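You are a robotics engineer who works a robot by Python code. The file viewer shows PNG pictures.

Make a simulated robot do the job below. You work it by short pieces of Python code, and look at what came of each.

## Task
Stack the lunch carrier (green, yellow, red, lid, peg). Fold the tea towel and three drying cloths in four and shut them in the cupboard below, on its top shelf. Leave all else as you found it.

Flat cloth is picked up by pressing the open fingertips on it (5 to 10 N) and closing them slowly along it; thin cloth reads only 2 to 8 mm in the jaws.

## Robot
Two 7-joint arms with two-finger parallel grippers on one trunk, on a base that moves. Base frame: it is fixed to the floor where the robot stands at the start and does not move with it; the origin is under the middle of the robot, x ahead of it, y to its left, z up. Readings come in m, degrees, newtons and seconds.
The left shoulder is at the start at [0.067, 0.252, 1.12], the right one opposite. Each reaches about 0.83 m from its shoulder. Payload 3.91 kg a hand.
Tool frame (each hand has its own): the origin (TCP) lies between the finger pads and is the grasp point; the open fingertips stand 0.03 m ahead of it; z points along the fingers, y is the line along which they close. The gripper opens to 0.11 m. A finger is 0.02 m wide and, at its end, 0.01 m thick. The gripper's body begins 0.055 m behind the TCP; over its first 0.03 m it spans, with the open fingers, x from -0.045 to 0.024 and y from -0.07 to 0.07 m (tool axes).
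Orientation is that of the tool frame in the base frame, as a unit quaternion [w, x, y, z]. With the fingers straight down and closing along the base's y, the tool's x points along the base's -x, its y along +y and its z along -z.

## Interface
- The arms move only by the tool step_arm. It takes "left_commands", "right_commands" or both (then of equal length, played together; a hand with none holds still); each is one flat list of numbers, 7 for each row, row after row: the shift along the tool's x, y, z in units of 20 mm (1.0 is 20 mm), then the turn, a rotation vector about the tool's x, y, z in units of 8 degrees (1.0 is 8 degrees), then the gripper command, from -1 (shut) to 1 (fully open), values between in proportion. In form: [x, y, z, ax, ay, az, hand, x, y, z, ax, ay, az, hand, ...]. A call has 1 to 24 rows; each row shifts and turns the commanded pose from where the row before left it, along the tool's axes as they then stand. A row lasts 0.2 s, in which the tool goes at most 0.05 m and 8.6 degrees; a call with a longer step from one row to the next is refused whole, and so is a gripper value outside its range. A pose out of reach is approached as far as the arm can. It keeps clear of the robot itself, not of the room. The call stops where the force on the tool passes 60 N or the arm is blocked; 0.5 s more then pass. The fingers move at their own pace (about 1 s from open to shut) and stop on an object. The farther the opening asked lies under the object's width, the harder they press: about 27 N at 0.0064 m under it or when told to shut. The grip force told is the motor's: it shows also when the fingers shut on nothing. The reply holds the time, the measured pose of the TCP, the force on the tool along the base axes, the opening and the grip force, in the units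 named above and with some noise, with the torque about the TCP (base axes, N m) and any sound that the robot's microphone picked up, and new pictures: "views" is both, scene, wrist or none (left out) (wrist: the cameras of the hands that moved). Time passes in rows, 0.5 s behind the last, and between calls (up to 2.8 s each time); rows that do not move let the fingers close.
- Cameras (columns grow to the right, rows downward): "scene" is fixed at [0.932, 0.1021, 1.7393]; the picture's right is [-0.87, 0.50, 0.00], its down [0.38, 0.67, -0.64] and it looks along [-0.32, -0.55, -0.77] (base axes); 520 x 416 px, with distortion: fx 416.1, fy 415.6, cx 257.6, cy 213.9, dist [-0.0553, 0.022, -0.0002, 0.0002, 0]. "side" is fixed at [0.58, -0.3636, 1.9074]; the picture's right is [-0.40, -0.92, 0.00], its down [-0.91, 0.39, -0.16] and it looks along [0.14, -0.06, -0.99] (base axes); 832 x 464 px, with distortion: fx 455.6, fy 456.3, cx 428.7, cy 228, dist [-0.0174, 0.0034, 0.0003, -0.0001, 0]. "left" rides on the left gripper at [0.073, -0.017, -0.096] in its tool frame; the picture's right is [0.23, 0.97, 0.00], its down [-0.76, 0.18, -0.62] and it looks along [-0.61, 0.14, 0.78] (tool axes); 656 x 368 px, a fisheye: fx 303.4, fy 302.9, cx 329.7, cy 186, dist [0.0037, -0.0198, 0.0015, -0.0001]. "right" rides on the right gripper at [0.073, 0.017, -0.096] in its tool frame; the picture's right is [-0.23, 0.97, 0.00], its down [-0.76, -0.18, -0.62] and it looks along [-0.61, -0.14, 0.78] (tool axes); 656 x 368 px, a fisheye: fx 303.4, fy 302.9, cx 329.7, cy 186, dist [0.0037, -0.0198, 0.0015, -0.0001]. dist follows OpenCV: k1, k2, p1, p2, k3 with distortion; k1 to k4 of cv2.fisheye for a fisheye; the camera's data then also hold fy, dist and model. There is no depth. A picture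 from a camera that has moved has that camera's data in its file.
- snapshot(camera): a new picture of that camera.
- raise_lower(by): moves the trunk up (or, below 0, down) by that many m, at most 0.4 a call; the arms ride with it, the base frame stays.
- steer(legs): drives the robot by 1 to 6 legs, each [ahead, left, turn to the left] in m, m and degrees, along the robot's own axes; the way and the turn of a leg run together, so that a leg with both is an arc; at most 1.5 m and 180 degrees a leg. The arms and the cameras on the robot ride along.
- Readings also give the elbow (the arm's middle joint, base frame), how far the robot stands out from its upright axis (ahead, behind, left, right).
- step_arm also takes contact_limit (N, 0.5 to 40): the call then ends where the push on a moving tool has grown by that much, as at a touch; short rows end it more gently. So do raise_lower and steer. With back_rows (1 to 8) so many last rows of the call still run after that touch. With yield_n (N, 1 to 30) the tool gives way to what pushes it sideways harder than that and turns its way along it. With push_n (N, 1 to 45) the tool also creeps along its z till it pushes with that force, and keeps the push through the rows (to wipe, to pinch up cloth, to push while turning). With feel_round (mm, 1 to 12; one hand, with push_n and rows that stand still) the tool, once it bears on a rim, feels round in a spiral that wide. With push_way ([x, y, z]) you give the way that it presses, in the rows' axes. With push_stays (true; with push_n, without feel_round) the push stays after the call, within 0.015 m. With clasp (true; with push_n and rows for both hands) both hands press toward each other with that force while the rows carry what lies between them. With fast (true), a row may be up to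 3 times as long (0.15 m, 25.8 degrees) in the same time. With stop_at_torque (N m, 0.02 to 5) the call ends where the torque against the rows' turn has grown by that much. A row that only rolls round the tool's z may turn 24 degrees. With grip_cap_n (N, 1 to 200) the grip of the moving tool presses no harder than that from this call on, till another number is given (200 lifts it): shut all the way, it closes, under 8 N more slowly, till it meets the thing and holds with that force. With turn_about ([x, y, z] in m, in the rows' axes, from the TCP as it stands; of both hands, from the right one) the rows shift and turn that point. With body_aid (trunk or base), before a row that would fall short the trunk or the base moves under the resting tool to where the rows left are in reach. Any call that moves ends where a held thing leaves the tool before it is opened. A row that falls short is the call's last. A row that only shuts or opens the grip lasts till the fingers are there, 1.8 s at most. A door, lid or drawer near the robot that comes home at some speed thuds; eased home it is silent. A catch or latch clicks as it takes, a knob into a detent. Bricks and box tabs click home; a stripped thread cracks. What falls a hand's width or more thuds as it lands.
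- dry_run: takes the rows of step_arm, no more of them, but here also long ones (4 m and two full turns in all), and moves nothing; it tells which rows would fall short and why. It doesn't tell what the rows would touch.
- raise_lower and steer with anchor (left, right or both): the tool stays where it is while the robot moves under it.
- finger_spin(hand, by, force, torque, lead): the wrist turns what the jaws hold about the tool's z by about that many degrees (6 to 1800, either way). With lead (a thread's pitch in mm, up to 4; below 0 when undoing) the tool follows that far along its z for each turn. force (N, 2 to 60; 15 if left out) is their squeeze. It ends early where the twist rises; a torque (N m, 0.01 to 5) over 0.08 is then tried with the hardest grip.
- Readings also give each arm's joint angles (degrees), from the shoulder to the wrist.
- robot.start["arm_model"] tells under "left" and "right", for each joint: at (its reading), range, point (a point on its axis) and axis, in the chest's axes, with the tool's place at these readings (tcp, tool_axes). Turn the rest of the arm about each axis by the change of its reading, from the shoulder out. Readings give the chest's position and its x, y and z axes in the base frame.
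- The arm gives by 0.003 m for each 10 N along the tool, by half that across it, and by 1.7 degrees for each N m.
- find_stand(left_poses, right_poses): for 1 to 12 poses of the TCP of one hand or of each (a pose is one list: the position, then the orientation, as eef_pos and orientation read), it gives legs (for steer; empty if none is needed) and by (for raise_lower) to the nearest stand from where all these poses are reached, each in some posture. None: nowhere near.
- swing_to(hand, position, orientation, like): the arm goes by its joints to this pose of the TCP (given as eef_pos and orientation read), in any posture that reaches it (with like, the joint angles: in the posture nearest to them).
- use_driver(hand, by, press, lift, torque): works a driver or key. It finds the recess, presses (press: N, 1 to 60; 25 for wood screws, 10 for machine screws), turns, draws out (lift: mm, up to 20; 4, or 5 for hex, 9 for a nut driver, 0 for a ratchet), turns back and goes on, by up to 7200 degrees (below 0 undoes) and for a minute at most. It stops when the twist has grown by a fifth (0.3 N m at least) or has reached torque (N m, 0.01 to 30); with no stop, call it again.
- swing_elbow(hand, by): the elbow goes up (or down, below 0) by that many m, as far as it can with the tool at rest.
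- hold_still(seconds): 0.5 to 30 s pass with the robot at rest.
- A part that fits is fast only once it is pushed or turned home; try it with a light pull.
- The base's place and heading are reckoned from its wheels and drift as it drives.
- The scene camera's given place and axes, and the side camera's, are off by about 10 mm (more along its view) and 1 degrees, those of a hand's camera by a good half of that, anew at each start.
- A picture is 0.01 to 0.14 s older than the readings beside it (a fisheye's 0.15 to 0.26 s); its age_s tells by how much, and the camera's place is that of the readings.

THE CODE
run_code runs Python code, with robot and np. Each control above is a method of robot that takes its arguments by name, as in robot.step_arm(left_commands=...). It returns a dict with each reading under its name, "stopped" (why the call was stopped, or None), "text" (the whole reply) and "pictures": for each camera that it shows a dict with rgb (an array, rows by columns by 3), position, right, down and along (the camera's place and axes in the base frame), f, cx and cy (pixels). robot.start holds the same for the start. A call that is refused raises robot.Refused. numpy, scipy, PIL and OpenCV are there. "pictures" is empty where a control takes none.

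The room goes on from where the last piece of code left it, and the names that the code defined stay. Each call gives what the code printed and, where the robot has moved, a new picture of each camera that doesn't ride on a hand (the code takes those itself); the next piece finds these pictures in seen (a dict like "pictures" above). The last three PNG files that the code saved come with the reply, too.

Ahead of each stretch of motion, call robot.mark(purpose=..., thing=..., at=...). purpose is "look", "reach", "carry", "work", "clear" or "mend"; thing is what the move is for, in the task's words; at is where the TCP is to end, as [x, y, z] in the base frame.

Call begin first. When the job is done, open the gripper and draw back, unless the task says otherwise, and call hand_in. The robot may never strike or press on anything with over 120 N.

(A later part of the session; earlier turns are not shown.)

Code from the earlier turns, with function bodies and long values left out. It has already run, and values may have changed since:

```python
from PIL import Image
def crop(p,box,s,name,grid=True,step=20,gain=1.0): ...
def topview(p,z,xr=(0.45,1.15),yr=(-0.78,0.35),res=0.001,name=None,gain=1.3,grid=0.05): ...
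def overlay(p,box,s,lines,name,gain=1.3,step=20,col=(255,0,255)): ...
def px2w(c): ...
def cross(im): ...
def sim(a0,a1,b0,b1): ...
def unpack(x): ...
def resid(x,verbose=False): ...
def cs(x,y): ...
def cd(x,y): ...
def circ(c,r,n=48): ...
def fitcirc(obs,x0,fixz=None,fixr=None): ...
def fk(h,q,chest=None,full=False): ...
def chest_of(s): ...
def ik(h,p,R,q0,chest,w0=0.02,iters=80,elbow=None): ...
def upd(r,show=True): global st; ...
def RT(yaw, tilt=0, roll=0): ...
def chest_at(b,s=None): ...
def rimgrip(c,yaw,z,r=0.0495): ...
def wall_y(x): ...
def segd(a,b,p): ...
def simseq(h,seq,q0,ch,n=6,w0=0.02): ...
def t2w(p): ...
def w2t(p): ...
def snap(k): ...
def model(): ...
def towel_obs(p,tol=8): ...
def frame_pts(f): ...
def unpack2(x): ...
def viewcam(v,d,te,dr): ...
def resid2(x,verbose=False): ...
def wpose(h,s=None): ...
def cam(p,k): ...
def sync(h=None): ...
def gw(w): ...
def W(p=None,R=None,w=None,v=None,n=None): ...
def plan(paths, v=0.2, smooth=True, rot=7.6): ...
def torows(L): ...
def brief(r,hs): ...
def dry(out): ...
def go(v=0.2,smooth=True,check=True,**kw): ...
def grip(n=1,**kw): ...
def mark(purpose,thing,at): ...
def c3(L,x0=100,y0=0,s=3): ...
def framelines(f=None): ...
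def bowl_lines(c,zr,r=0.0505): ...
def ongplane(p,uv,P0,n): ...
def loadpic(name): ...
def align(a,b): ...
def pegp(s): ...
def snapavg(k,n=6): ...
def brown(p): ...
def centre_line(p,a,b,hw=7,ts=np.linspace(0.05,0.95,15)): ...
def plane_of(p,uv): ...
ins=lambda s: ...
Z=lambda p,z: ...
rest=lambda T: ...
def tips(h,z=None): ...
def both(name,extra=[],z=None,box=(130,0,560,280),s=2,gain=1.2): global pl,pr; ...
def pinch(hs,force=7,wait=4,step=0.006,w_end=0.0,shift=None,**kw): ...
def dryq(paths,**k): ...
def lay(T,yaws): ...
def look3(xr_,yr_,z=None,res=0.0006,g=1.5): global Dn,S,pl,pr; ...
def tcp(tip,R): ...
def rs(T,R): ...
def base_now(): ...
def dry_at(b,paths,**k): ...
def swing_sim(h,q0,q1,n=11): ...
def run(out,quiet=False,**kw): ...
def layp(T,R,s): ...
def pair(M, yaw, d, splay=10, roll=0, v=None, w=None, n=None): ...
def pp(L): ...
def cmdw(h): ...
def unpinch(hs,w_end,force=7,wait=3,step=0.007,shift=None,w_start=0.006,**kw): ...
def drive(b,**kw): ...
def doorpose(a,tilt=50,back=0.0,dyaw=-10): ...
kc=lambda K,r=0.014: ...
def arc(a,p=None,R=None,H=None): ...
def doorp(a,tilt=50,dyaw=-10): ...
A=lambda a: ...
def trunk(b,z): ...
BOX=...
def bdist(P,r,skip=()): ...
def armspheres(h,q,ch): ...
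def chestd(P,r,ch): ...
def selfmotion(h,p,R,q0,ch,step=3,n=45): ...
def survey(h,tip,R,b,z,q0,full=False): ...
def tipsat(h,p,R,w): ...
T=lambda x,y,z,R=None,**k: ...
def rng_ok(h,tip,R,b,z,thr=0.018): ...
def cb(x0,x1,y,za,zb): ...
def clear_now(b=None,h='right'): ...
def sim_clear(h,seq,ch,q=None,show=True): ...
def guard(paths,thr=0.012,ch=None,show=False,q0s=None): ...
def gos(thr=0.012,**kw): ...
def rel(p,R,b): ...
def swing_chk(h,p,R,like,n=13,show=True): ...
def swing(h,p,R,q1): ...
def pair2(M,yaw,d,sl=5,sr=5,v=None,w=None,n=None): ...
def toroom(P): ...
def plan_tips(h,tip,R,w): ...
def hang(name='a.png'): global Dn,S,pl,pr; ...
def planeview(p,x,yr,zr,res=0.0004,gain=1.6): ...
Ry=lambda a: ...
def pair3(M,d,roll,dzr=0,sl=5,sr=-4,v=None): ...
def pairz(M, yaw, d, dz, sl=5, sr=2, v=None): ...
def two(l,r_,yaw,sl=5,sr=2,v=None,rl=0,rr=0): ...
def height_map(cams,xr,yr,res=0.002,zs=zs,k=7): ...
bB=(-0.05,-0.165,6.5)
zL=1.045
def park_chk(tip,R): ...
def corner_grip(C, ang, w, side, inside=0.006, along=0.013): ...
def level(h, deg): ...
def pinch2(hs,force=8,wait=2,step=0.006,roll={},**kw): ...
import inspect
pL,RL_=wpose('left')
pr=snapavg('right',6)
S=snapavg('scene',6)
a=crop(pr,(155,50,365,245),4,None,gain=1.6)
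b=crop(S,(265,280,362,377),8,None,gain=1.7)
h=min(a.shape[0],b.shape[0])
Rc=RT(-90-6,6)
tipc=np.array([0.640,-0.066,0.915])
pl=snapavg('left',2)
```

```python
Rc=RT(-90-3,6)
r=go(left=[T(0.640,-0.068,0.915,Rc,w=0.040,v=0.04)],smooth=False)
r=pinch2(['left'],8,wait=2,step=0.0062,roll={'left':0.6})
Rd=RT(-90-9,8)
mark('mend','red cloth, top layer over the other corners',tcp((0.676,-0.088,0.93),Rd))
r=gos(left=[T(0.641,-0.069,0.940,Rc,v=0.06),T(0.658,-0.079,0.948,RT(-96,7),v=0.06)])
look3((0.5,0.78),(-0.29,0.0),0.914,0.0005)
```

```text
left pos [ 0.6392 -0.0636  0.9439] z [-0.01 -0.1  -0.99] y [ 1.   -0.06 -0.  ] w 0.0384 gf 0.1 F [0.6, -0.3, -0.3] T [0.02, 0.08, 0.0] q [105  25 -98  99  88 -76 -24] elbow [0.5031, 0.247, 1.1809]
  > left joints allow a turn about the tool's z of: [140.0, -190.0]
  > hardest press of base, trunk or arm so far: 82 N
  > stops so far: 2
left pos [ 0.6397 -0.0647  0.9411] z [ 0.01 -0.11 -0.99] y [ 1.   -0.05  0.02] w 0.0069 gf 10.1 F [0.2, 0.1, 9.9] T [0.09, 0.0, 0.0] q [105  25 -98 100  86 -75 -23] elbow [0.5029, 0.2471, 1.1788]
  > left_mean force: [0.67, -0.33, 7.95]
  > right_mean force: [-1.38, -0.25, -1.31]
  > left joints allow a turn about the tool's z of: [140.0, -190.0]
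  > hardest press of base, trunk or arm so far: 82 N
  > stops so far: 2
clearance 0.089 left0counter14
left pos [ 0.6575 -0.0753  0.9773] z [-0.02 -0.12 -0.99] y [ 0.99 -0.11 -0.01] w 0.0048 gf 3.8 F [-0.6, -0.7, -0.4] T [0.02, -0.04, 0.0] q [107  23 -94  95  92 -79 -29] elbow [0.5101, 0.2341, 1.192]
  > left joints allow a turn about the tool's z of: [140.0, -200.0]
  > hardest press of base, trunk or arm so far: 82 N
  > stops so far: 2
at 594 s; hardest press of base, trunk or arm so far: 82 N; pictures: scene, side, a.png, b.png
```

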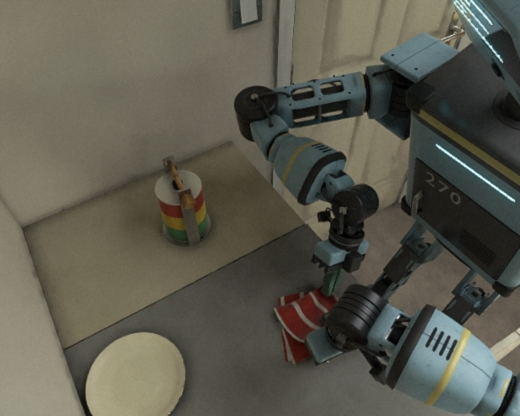

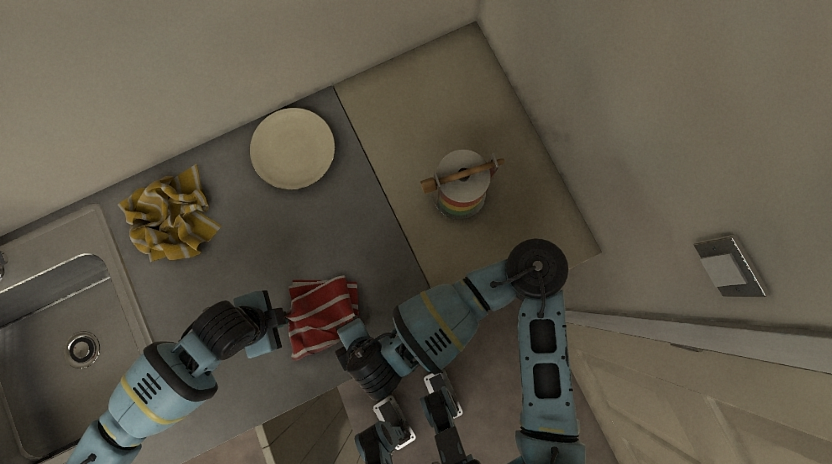

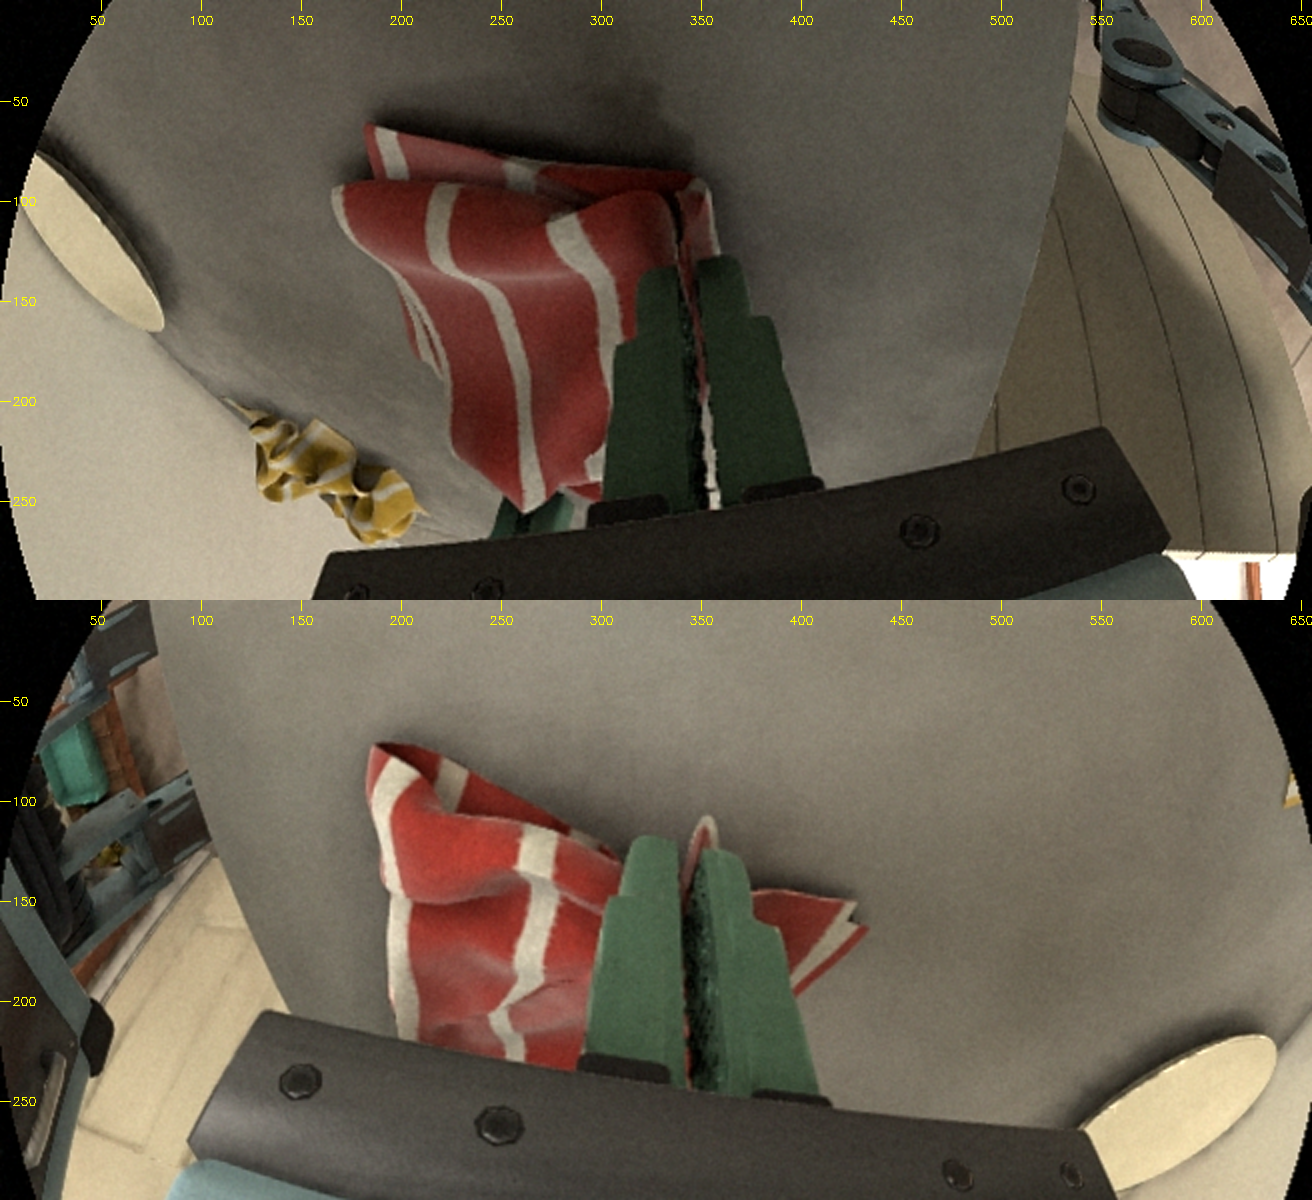

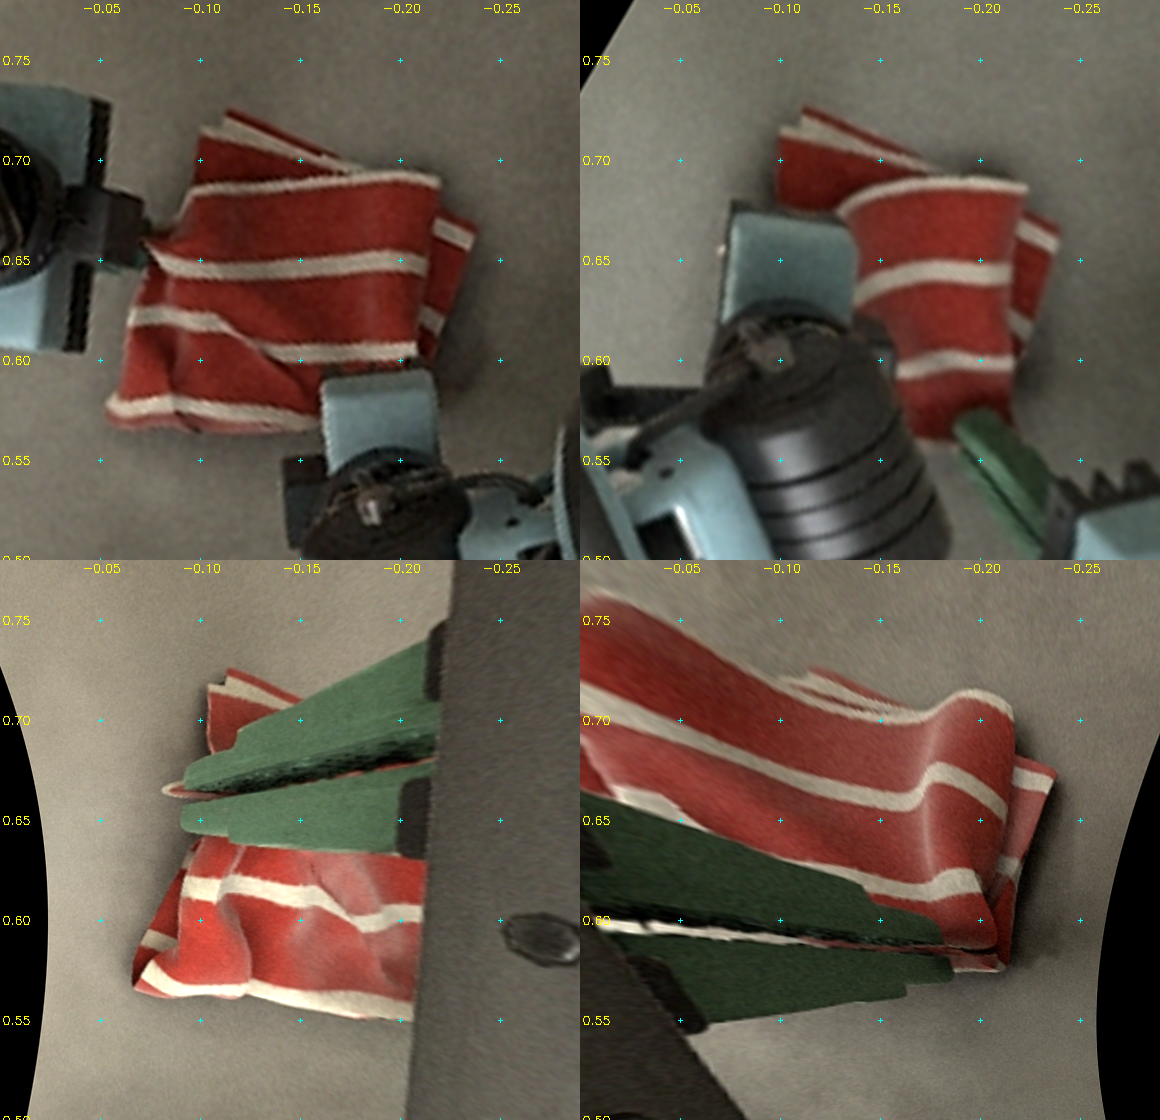

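```python
Rd=RT(-90-12,6)
r=gos(left=[T(0.688,-0.093,0.948,Rd,v=0.06),T(0.676,-0.090,0.922,Rd,v=0.05)])
pl=snapavg('left',2); pr=snapavg('right',2)
a=crop(pl,(170,30,470,240),3,None,gain=1.15)
r=unpinch(['left'],0.038,force=5,wait=2,step=0.0065,shift={'left':[0.0165,-0.0035,0]},w_start=0.006)
pl=snapavg('left',2)
b=crop(pl,(170,30,470,240),3,None,gain=1.15)
Image.fromarray(np.vstack([a,b])).save('c.png')
look3((0.5,0.78),(-0.29,0.0),0.914,0.0005)
```

```text
clearance 0.086 left1counter13
left pos [ 0.6758 -0.0873  0.9513] z [-0.03 -0.09 -1.  ] y [ 0.98 -0.21 -0.01] w 0.0048 gf 4.7 F [0.3, -0.7, 0.1] T [0.03, 0.11, 0.0] q [105  18 -96  87  91 -78 -38] elbow [0.518, 0.2101, 1.1808]
  > left joints allow a turn about the tool's z of: [130.0, -210.0]
  > hardest press of base, trunk or arm so far: 82 N
  > stops so far: 2
left pos [ 0.6926 -0.09    0.9497] z [-0.03 -0.1  -0.99] y [ 0.98 -0.21 -0.01] w 0.0384 gf 0.0 F [0.5, -0.6, -0.2] T [0.07, 0.07, 0.0] q [105  16 -96  82  91 -79 -41] elbow [0.5212, 0.1991, 1.177]
  > left joints allow a turn about the tool's z of: [130.0, -210.0]
  > hardest press of base, trunk or arm so far: 82 N
  > stops so far: 2
at 598 s; hardest press of base, trunk or arm so far: 82 N; pictures: scene, side, c.png, a.png, b.png
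```

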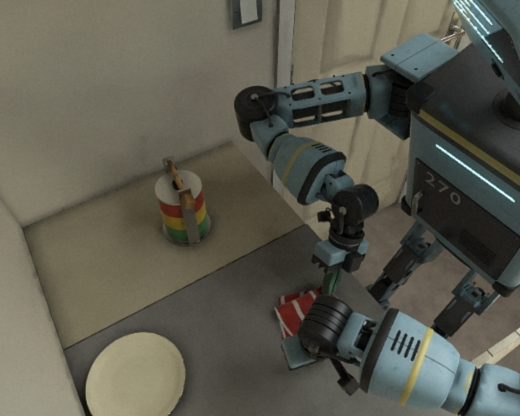

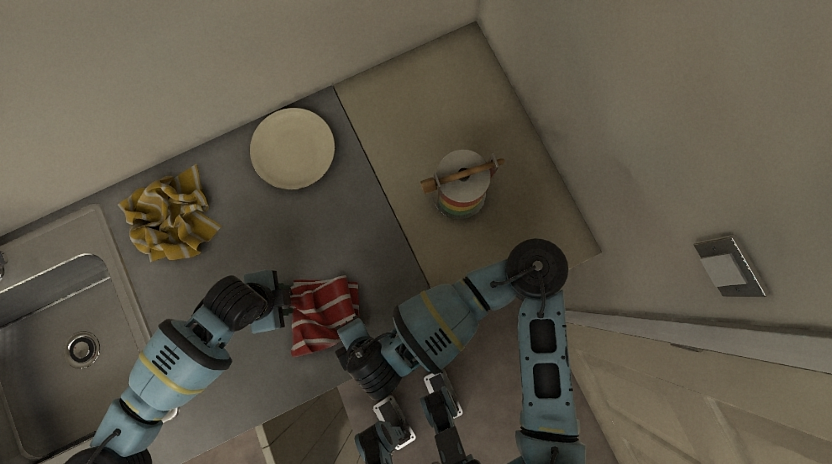

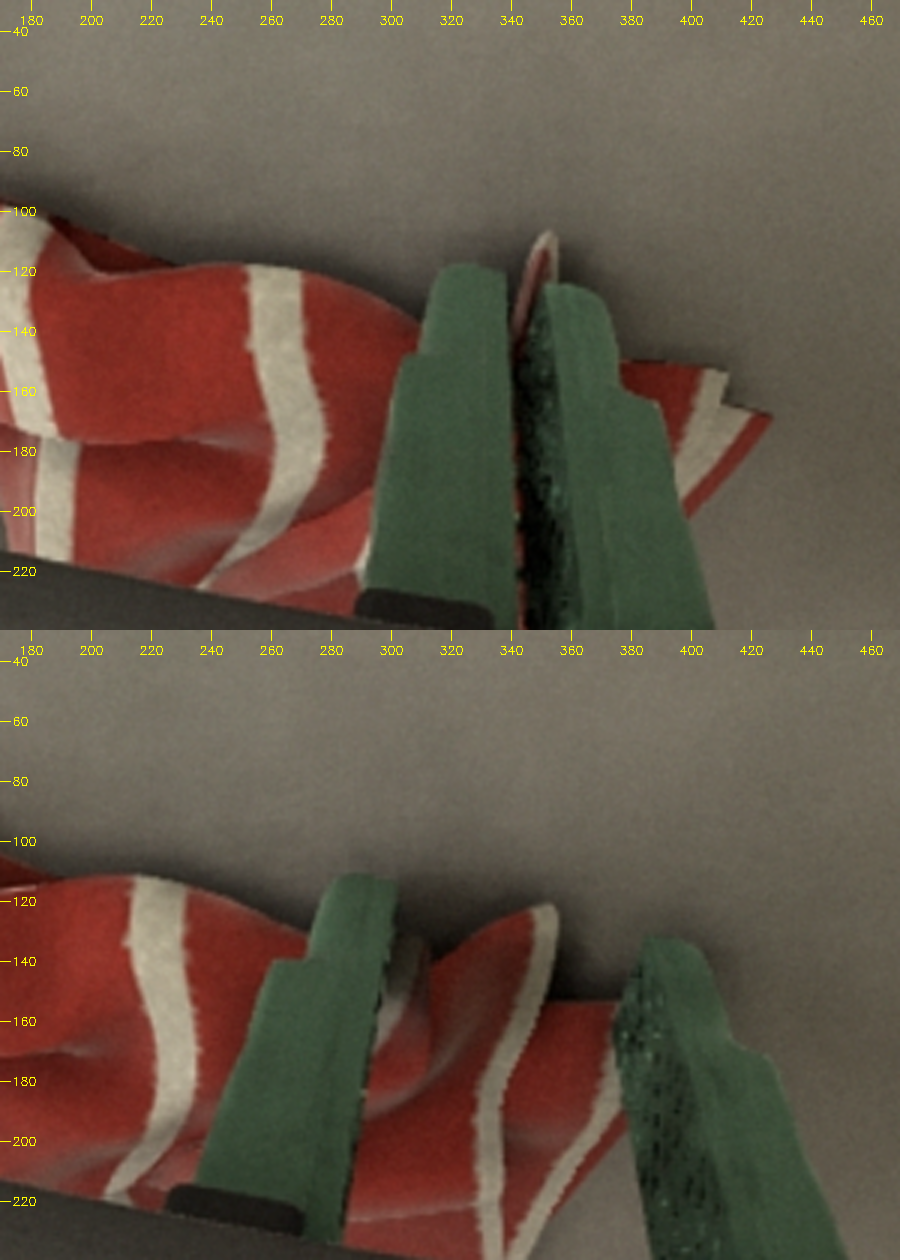

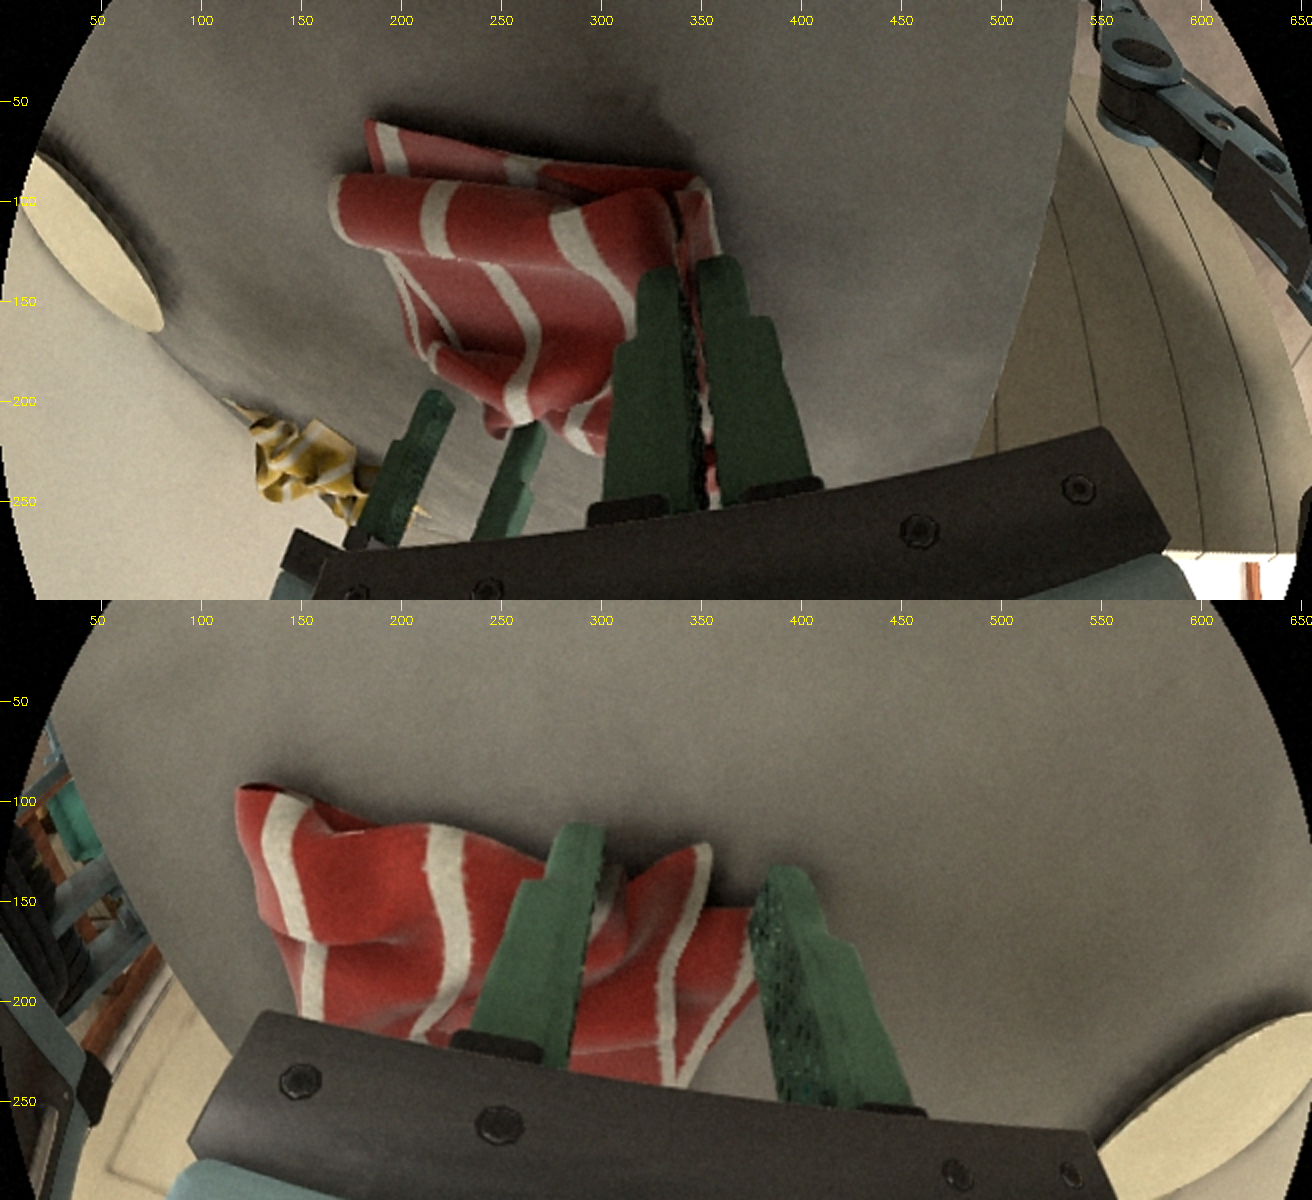

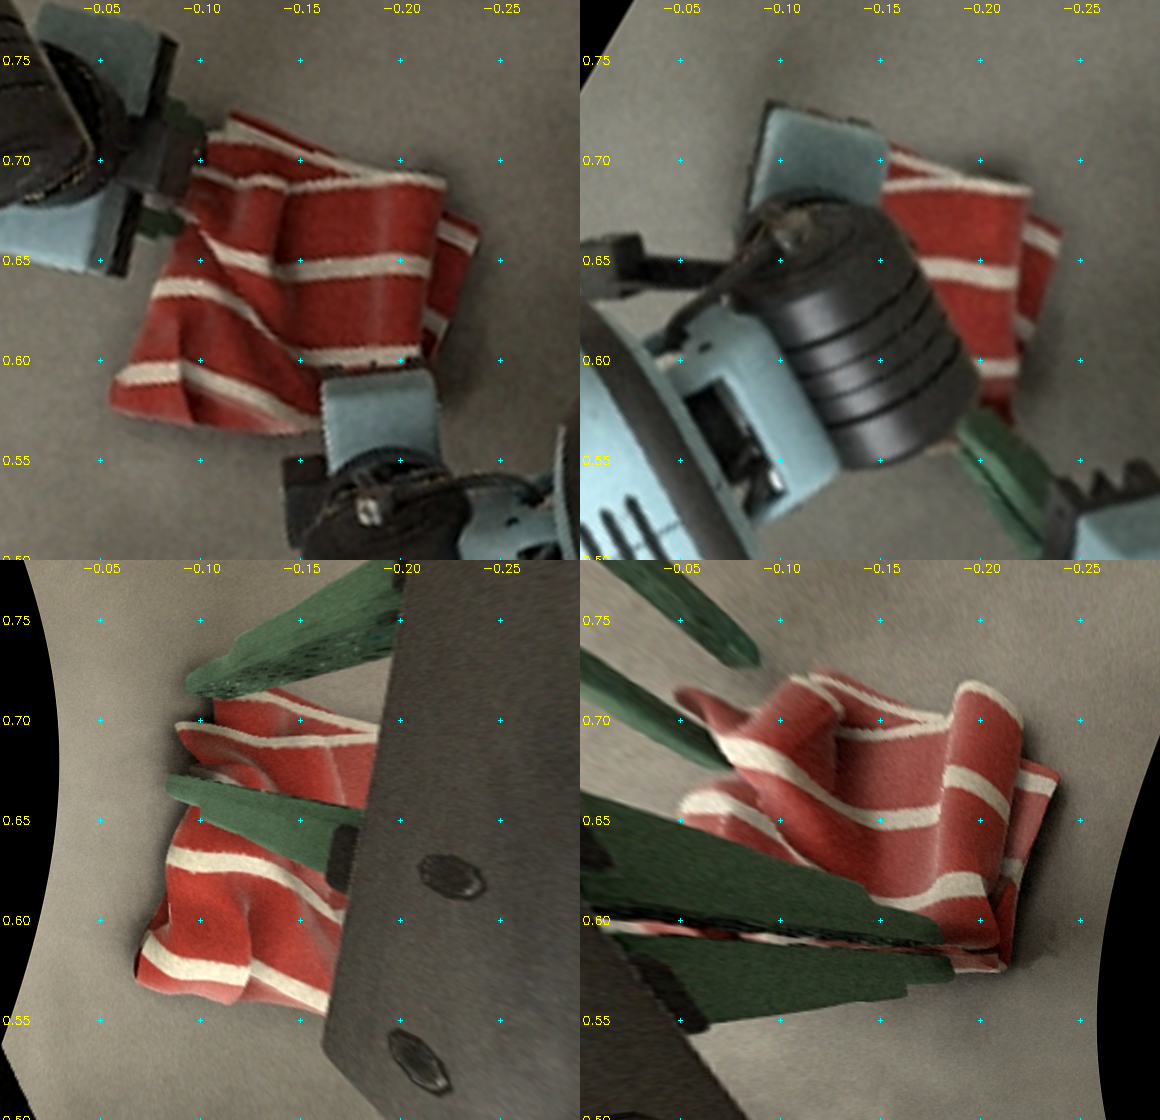

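```python
pL,RL_=wpose('left'); pR,RR_=wpose('right')
mark('clear','red cloth',tcp((0.62,0.13,1.17),RT(-75,28)))
Lp=[W(pL+np.array([0.002,0.002,0.02]),RL_,0.040,n=3),W(pL+np.array([0.0,0.015,0.06]),RL_,0.040),T(0.66,0.0,1.06,RT(-92,14)),T(0.62,0.13,1.17,RT(-75,28))]
Rp=[W(pR+np.array([0.003,0,0.001]),RR_,0.028,n=3),W(pR+np.array([0.004,-0.002,0.03]),RR_,0.034),T(0.575,-0.205,1.0,RT(70,18),w=0.05),T(0.575,-0.20,1.02,RT(30,32),w=0.072)]
print(guard({'left':Lp,'right':Rp},0.012,show=True))
r=gos(left=Lp,right=Rp,v=0.18)
look3((0.5,0.78),(-0.29,0.0),0.914,0.0005)
```

```text
left 0 [ 0.695 -0.088  0.97 ] min 0.093 counter13 [106  14 -94  80  93 -81 -42] elbow [0.53 0.18 1.19] err 0.000
   left 1 [ 0.693 -0.075  1.01 ] min 0.124 counter13 [110  16 -92  82  96 -84 -41] elbow [0.52 0.2  1.21] err 0.000
   left 2 [0.66  0.007 1.089] min 0.171 counter13 [114  35 -86  97 103 -85 -34] elbow [0.47 0.3  1.23] err 0.000
   left 3 [0.616 0.144 1.196] min 0.244 counter14 [120  61 -76 104 117 -88 -31] elbow [0.36 0.4  1.25] err 0.000
   right 0 [ 0.571 -0.2    0.962] min 0.078 counter13 [101  37 -96 132  56 -77   9] elbow [ 0.54 -0.55  1.16] err 0.000
   right 1 [ 0.572 -0.202  0.991] min 0.092 counter13 [104  38 -93 134  61 -78   9] elbow [ 0.54 -0.55  1.18] err 0.000
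   right 2 [ 0.572 -0.214  1.029] min 0.098 frame4 [104  42 -84 128  83 -77  21] elbow [ 0.53 -0.58  1.19] err 0.000
   right 3 [ 0.561 -0.208  1.045] min 0.095 frame4 [102  39 -82 142  58 -88  75] elbow [ 0.53 -0.56  1.17] err 0.000
(np.float64(0.07796409520037942), 'right0counter13')
clearance 0.078 right0counter13
left pos [0.6155 0.1438 1.1998] z [ 0.12 -0.45 -0.88] y [0.97 0.26 0.  ] w 0.0384 gf 0.1 F [0.0, -1.0, 0.1] T [0.12, 0.0, 0.04] q [120  63 -76 104 117 -88 -33] elbow [0.3481, 0.403, 1.2461]
right pos [ 0.5632 -0.2078  1.0455] z [ 0.45  0.26 -0.85] y [-0.5   0.86 -0.  ] w 0.072 gf 0.0 F [-1.9, -0.9, -2.5] T [0.18, -0.37, -0.01] q [102  35 -83 139  58 -89  77] elbow [0.5441, -0.538, 1.178]
  > left joints allow a turn about the tool's z of: [140.0, -210.0]
  > right joints allow a turn about the tool's z of: [110.0, -300.0]
  > hardest press of base, trunk or arm so far: 82 N
  > stops so far: 2
at 602 s; hardest press of base, trunk or arm so far: 82 N; pictures: scene, side, a.png, b.png
```

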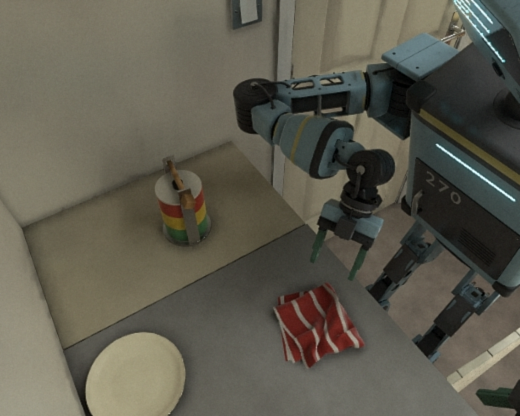

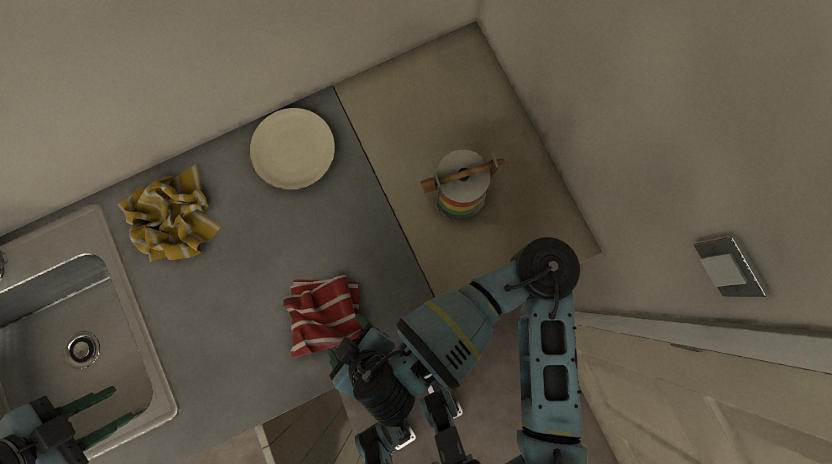

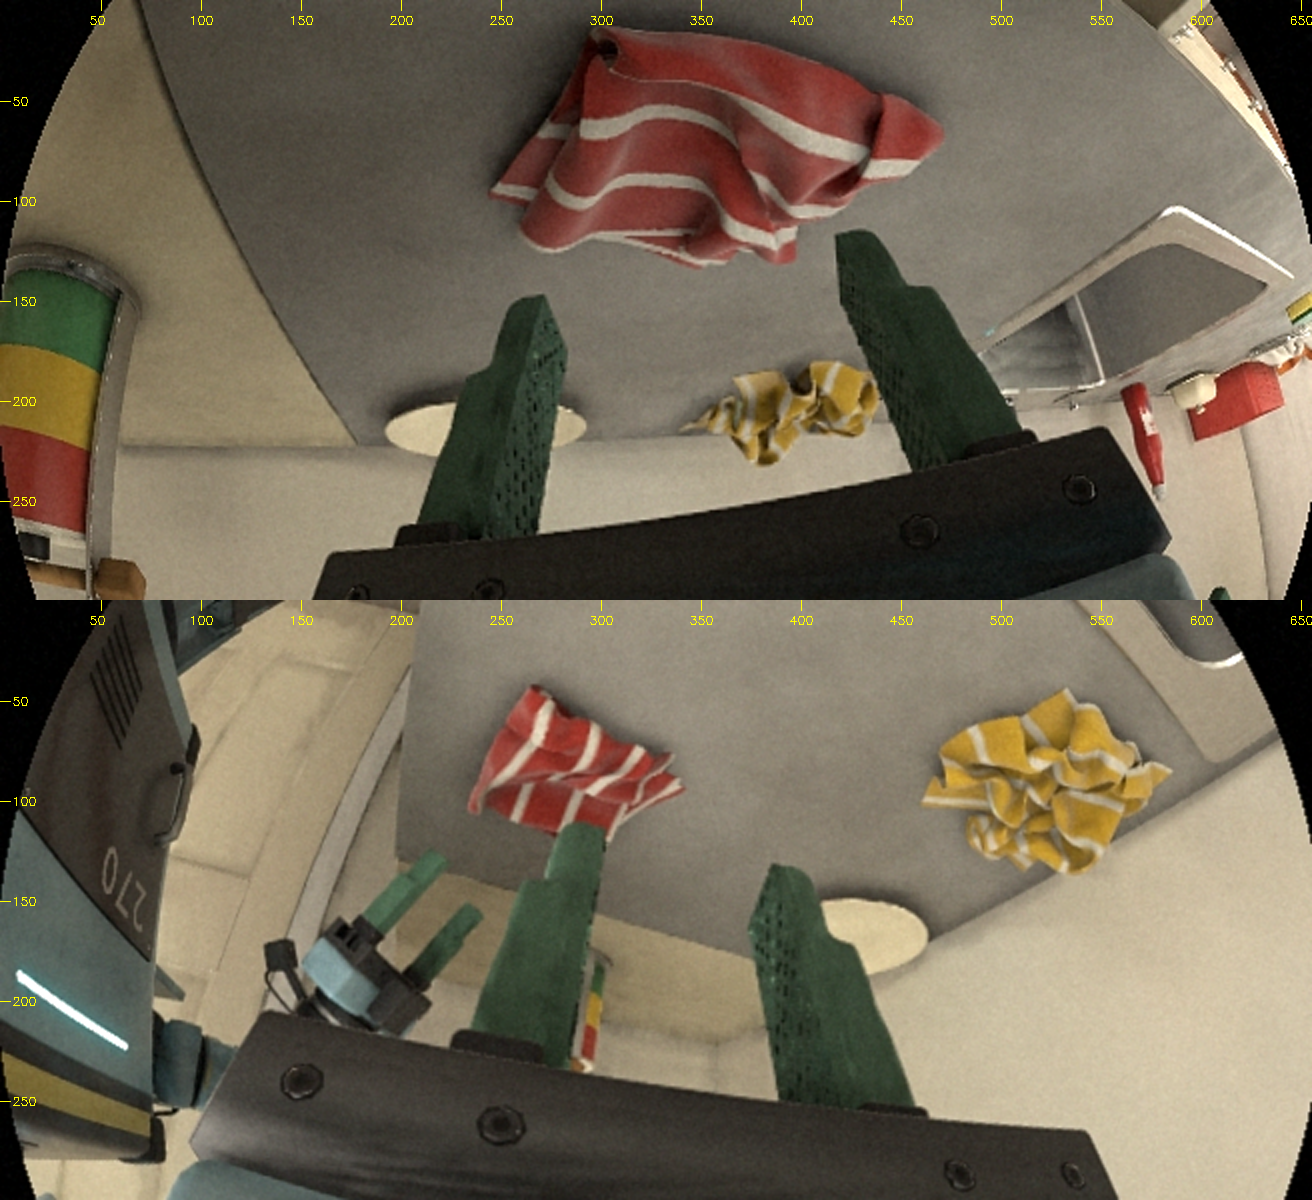

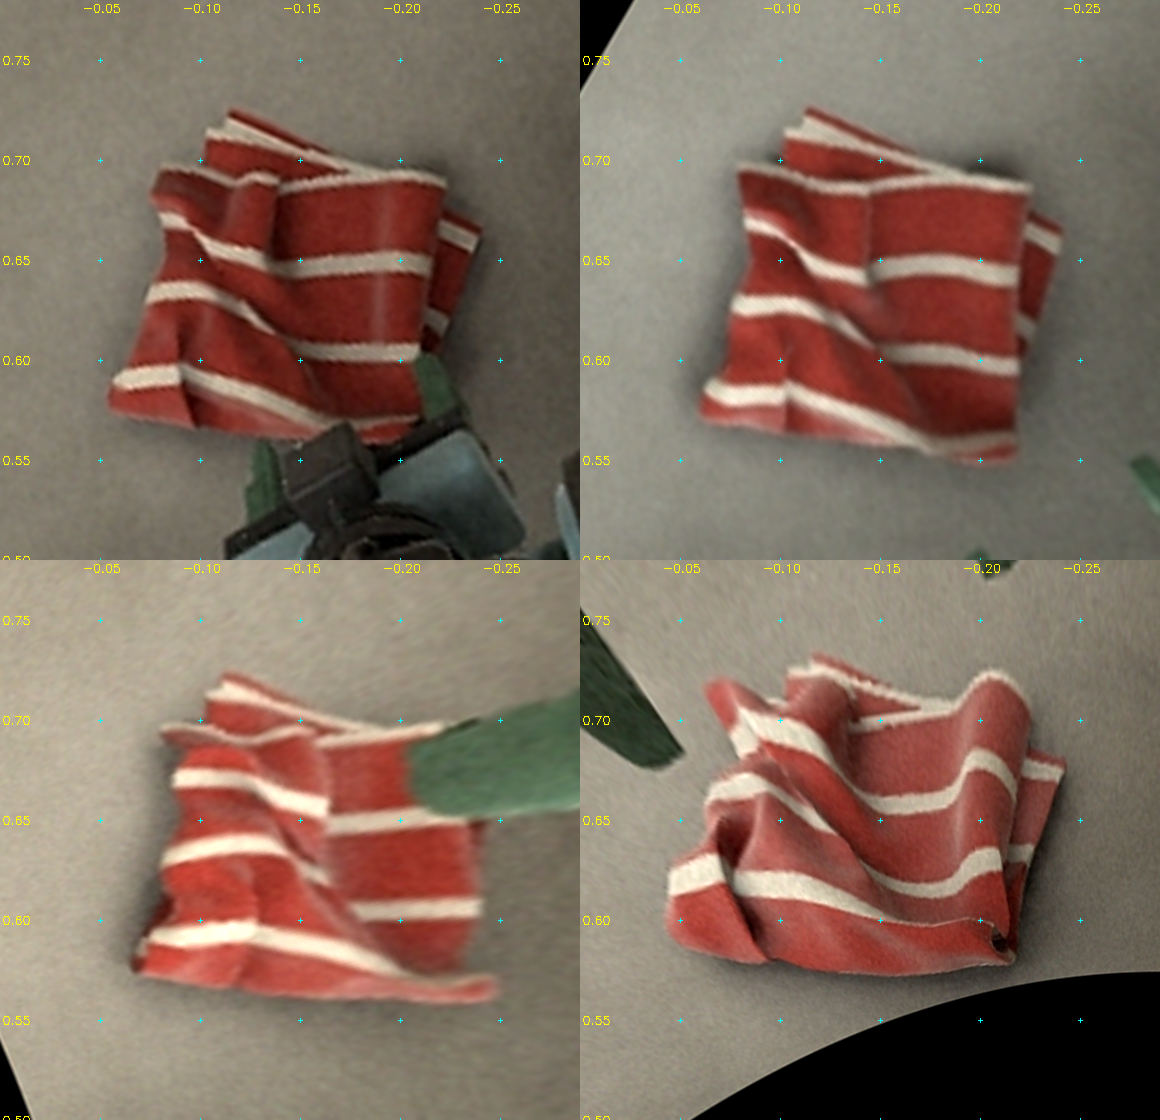

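```python
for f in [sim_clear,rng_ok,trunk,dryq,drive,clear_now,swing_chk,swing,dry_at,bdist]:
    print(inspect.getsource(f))
print(BOX)
RG=RT(-8,42)
Pp=[T(0.60,-0.17,0.99,RT(5,42),w=0.074),T(0.628,-0.153,0.955,RG,w=0.074),T(0.632,-0.153,0.926,RG,w=0.074)]
print(guard({'right':Pp},None,show=True))
try: print(dryq('right',Pp))
except Exception as e: print('dryq',e)
```

```text
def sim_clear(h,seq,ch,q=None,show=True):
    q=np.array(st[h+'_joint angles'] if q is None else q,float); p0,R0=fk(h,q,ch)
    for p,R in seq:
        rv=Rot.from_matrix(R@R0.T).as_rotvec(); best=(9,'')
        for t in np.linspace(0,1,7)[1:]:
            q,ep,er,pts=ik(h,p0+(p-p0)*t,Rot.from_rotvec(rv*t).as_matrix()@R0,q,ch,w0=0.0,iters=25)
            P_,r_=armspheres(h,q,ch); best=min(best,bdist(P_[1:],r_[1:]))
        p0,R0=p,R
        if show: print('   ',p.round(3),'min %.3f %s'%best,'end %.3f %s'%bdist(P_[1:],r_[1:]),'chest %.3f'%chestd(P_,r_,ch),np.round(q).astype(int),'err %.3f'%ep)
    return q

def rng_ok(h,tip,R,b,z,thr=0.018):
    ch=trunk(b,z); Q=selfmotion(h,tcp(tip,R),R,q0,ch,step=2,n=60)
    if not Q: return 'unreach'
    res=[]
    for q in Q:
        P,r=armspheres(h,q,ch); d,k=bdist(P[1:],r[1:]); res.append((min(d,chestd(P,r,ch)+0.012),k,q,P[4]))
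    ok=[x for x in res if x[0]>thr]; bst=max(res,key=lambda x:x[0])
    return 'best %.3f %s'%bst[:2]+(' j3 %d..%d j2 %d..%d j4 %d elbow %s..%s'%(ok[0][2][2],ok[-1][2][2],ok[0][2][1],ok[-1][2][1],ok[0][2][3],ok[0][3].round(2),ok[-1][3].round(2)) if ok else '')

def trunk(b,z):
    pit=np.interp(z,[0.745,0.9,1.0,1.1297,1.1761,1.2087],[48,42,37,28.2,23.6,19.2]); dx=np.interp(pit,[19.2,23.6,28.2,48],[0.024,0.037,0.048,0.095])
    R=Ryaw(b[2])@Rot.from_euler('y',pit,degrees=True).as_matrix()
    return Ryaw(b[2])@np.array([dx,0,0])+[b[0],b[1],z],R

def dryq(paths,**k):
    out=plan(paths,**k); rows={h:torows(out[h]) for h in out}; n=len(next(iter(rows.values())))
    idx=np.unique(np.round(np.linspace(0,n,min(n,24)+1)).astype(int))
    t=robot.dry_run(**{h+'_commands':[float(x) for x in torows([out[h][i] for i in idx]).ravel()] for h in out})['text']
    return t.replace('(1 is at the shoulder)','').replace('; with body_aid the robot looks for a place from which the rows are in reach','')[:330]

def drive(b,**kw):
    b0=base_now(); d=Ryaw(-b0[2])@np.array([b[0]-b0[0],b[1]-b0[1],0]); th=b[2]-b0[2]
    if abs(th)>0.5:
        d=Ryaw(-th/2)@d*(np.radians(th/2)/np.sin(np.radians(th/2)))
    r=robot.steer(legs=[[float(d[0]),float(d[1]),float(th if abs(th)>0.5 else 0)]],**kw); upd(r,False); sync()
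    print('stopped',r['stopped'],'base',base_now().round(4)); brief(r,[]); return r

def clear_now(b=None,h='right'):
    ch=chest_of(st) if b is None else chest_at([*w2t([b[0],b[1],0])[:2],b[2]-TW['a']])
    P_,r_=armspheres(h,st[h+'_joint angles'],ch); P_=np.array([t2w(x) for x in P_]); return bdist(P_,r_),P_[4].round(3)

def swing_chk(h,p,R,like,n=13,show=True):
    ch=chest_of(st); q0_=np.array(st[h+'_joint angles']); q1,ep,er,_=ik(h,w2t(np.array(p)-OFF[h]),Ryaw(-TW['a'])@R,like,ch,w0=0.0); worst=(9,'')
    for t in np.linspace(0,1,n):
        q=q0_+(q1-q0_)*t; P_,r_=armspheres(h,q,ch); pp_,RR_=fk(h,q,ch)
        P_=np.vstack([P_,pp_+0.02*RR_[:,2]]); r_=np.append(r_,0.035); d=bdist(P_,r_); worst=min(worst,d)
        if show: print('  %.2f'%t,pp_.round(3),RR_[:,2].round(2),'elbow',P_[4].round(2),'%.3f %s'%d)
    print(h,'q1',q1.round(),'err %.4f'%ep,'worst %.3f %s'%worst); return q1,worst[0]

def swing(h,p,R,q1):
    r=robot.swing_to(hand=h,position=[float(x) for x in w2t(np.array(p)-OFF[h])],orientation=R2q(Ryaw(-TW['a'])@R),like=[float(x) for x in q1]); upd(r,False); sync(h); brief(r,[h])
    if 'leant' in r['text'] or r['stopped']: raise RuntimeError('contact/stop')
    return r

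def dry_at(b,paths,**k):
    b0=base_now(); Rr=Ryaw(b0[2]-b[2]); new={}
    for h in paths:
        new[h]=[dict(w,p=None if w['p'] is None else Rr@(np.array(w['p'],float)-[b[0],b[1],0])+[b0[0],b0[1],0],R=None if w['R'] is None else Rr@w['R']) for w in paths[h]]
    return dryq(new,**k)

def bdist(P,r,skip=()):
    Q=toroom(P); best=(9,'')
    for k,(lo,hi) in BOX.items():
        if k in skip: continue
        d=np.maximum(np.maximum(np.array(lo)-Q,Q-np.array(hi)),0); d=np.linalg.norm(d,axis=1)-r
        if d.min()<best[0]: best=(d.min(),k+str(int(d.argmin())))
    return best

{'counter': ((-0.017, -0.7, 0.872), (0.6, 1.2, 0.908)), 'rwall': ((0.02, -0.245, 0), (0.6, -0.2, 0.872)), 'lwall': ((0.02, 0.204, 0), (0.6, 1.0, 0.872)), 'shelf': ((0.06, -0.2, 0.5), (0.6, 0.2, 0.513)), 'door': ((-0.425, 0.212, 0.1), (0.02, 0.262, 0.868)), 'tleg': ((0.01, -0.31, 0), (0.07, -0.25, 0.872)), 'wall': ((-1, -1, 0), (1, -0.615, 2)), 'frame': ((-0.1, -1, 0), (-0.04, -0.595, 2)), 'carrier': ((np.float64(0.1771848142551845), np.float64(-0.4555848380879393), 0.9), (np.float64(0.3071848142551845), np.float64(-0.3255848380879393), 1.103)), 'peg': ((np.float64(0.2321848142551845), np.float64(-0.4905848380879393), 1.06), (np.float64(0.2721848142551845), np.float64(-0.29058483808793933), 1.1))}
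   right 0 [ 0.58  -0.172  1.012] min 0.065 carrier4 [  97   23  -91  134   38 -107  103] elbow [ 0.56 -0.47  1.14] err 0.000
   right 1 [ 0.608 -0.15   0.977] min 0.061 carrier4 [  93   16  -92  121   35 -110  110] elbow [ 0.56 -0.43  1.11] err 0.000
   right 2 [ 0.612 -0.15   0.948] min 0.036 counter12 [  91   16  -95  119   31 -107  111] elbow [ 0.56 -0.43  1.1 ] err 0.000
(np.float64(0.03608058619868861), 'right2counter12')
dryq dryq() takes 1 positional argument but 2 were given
at 602 s; hardest press of base, trunk or arm so far: 82 N; pictures: none, as the robot has not moved
```

```python
print(dryq({'right':Pp}))
print([ (j['range']) for j in robot.start['arm_model']['right']['joints']] if isinstance(robot.start['arm_model']['right'],dict) and 'joints' in robot.start['arm_model']['right'] else robot.start['arm_model']['right'].keys())
for b in [bB,(0.0,-0.165,6.5),(0.0,-0.15,4)]:
    print('base',b)
    for tip,R in [((0.50,-0.15,0.61),RT(10,44)),((0.632,-0.19,0.60),RT(6,44)),((0.632,-0.19,0.541),RT(6,44)),((0.632,-0.19,0.541),RT(10,42)),((0.632,-0.21,0.541),RT(4,42)),((0.632,-0.03,0.541),RT(19,45))]:
        print('  ',tip,rng_ok('right',tip,R,b,zL))
```

```text
every row is in reach
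dict_keys(['at', 'range', 'point', 'axis', 'slides', 'tcp', 'tool_axes'])
base (-0.05, -0.165, 6.5)
   (0.5, -0.15, 0.61) best 0.097 counter7 j3 -145..-32 j2 0..-2 j4 100 elbow [ 0.39 -0.35  1.02]..[ 0.11 -0.37  0.71]
   (0.632, -0.19, 0.6) best 0.054 counter9 j3 -94..-10 j2 19..-12 j4 75 elbow [ 0.35 -0.46  0.88]..[ 0.19 -0.31  0.74]
   (0.632, -0.19, 0.541) best 0.062 rwall13 j3 -139..-9 j2 4..-12 j4 63 elbow [ 0.37 -0.38  0.93]..[ 0.19 -0.31  0.74]
   (0.632, -0.19, 0.541) best 0.058 rwall13 j3 -132..-4 j2 8..-13 j4 63 elbow [ 0.37 -0.4   0.93]..[ 0.2  -0.31  0.75]
   (0.632, -0.21, 0.541) best 0.045 rwall13 j3 -131..-6 j2 9..-12 j4 65 elbow [ 0.37 -0.4   0.93]..[ 0.19 -0.32  0.74]
   (0.632, -0.03, 0.541) best 0.030 lwall12 j3 -145..-23 j2 -18..-20 j4 28 elbow [ 0.31 -0.26  0.89]..[ 0.26 -0.25  0.82]
base (0.0, -0.165, 6.5)
   (0.5, -0.15, 0.61) best 0.096 counter7 j3 -145..-36 j2 -3..-1 j4 107 elbow [ 0.43 -0.33  1.02]..[ 0.13 -0.38  0.7 ]
   (0.632, -0.19, 0.6) best 0.054 counter9 j3 -91..-18 j2 23..-7 j4 86 elbow [ 0.38 -0.48  0.86]..[ 0.21 -0.34  0.72]
   (0.632, -0.19, 0.541) best 0.061 rwall7 j3 -116..-18 j2 16..-7 j4 76 elbow [ 0.4  -0.44  0.89]..[ 0.2  -0.34  0.72]
   (0.632, -0.19, 0.541) best 0.057 rwall7 j3 -88..-18 j2 20..-6 j4 76 elbow [ 0.36 -0.47  0.83]..[ 0.21 -0.35  0.72]
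   (0.632, -0.21, 0.541) best 0.045 rwall13 j3 -88..-17 j2 21..-5 j4 77 elbow [ 0.36 -0.47  0.83]..[ 0.21 -0.35  0.72]
   (0.632, -0.03, 0.541) best 0.043 lwall12 j3 -133..-38 j2 -10..-13 j4 51 elbow [ 0.39 -0.29  0.9 ]..[ 0.27 -0.29  0.77]
base (0.0, -0.15, 4)
   (0.5, -0.15, 0.61) best 0.097 counter7 j3 -146..-36 j2 -3..0 j4 107 elbow [ 0.42 -0.34  1.02]..[ 0.12 -0.37  0.7 ]
   (0.632, -0.19, 0.6) best 0.054 counter9 j3 -93..-20 j2 22..-6 j4 85 elbow [ 0.37 -0.48  0.86]..[ 0.2  -0.34  0.72]
   (0.632, -0.19, 0.541) best 0.062 rwall13 j3 -121..-20 j2 13..-6 j4 75 elbow [ 0.4  -0.43  0.9 ]..[ 0.2  -0.34  0.72]
   (0.632, -0.19, 0.541) best 0.058 rwall13 j3 -100..-18 j2 19..-6 j4 75 elbow [ 0.37 -0.46  0.85]..[ 0.2  -0.34  0.72]
   (0.632, -0.21, 0.541) best 0.045 rwall13 j3 -96..-17 j2 20..-6 j4 76 elbow [ 0.36 -0.47  0.84]..[ 0.2  -0.34  0.72]
   (0.632, -0.03, 0.541) best 0.043 lwall12 j3 -139..-41 j2 -13..-13 j4 50 elbow [ 0.38 -0.28  0.91]..[ 0.27 -0.29  0.77]
at 602 s; hardest press of base, trunk or arm so far: 82 N; pictures: scene, side
```

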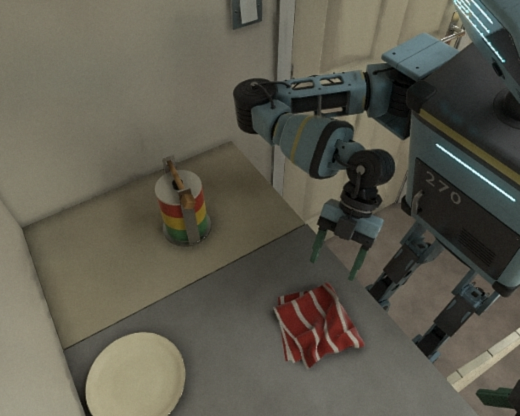

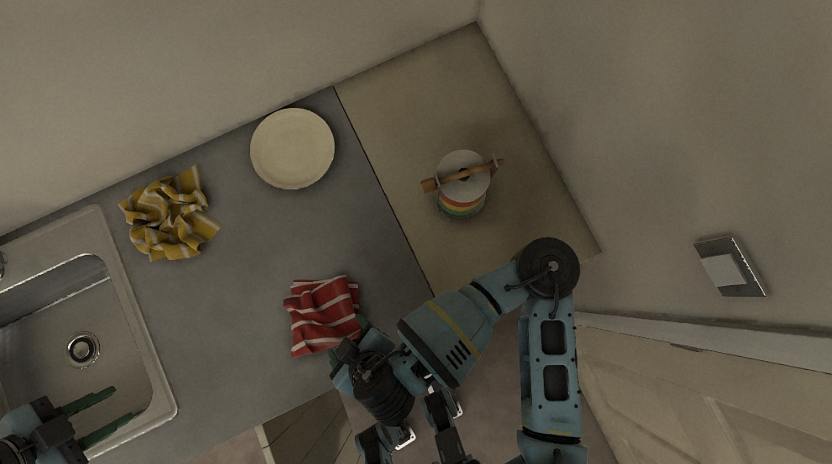

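```python
RG=RT(-8,42)
mark('reach','folded red cloth',tcp((0.636,-0.154,0.926),RG))
r=gos(right=[T(0.605,-0.17,0.99,RT(5,42),w=0.074),T(0.632,-0.154,0.958,RG,w=0.074),T(0.636,-0.154,0.926,RG,w=0.074,v=0.07)],v=0.15)
pr=snapavg('right',2); a=crop(pr,(130,0,560,260),2,None,gain=1.3)
pw=list(map(float,RG.T@np.array([0,0,-1.])))
r=pinch(['right'],7,step=0.008,push_way=pw)
pr=snapavg('right',2); b=crop(pr,(130,0,560,260),2,None,gain=1.3)
Image.fromarray(np.vstack([a,b])).save('a.png')
S=snapavg('scene',2); Dn=snapavg('side',2)
Image.fromarray(np.hstack([topview(p_,0.915,(0.5,0.78),(-0.29,0.0),0.0005,None,gain=1.5) for p_ in (Dn,S)])).save('b.png')
```

```text
clearance 0.036 right2counter12
right pos [ 0.6173 -0.1513  0.9491] z [ 0.66 -0.1  -0.74] y [ 0.14  0.99 -0.  ] w 0.0739 gf 0.0 F [-1.5, -1.9, -2.2] T [0.18, -0.4, 0.19] q [  99   12 -101  116   38 -103  117] elbow [0.571, -0.409, 1.139]
  > right joints allow a turn about the tool's z of: [80.0, -210.0]
  > hardest press of base, trunk or arm so far: 82 N
  > stops so far: 2
right pos [ 0.6171 -0.1514  0.9451] z [ 0.67 -0.1  -0.74] y [ 0.14  0.99 -0.  ] w 0.0083 gf 14.5 F [-1.6, -3.2, 6.5] T [0.09, -0.52, 0.13] q [  98   12 -101  116   37 -104  117] elbow [0.5699, -0.409, 1.1329]
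  > left_mean force: [0.14, -0.95, -0.17]
  > right_mean force: [-1.69, -2.26, 6.69]
  > right joints allow a turn about the tool's z of: [130.0, -210.0]
  > hardest press of base, trunk or arm so far: 82 N
  > stops so far: 2
at 615 s; hardest press of base, trunk or arm so far: 82 N; pictures: scene, side, a.png, b.png
```

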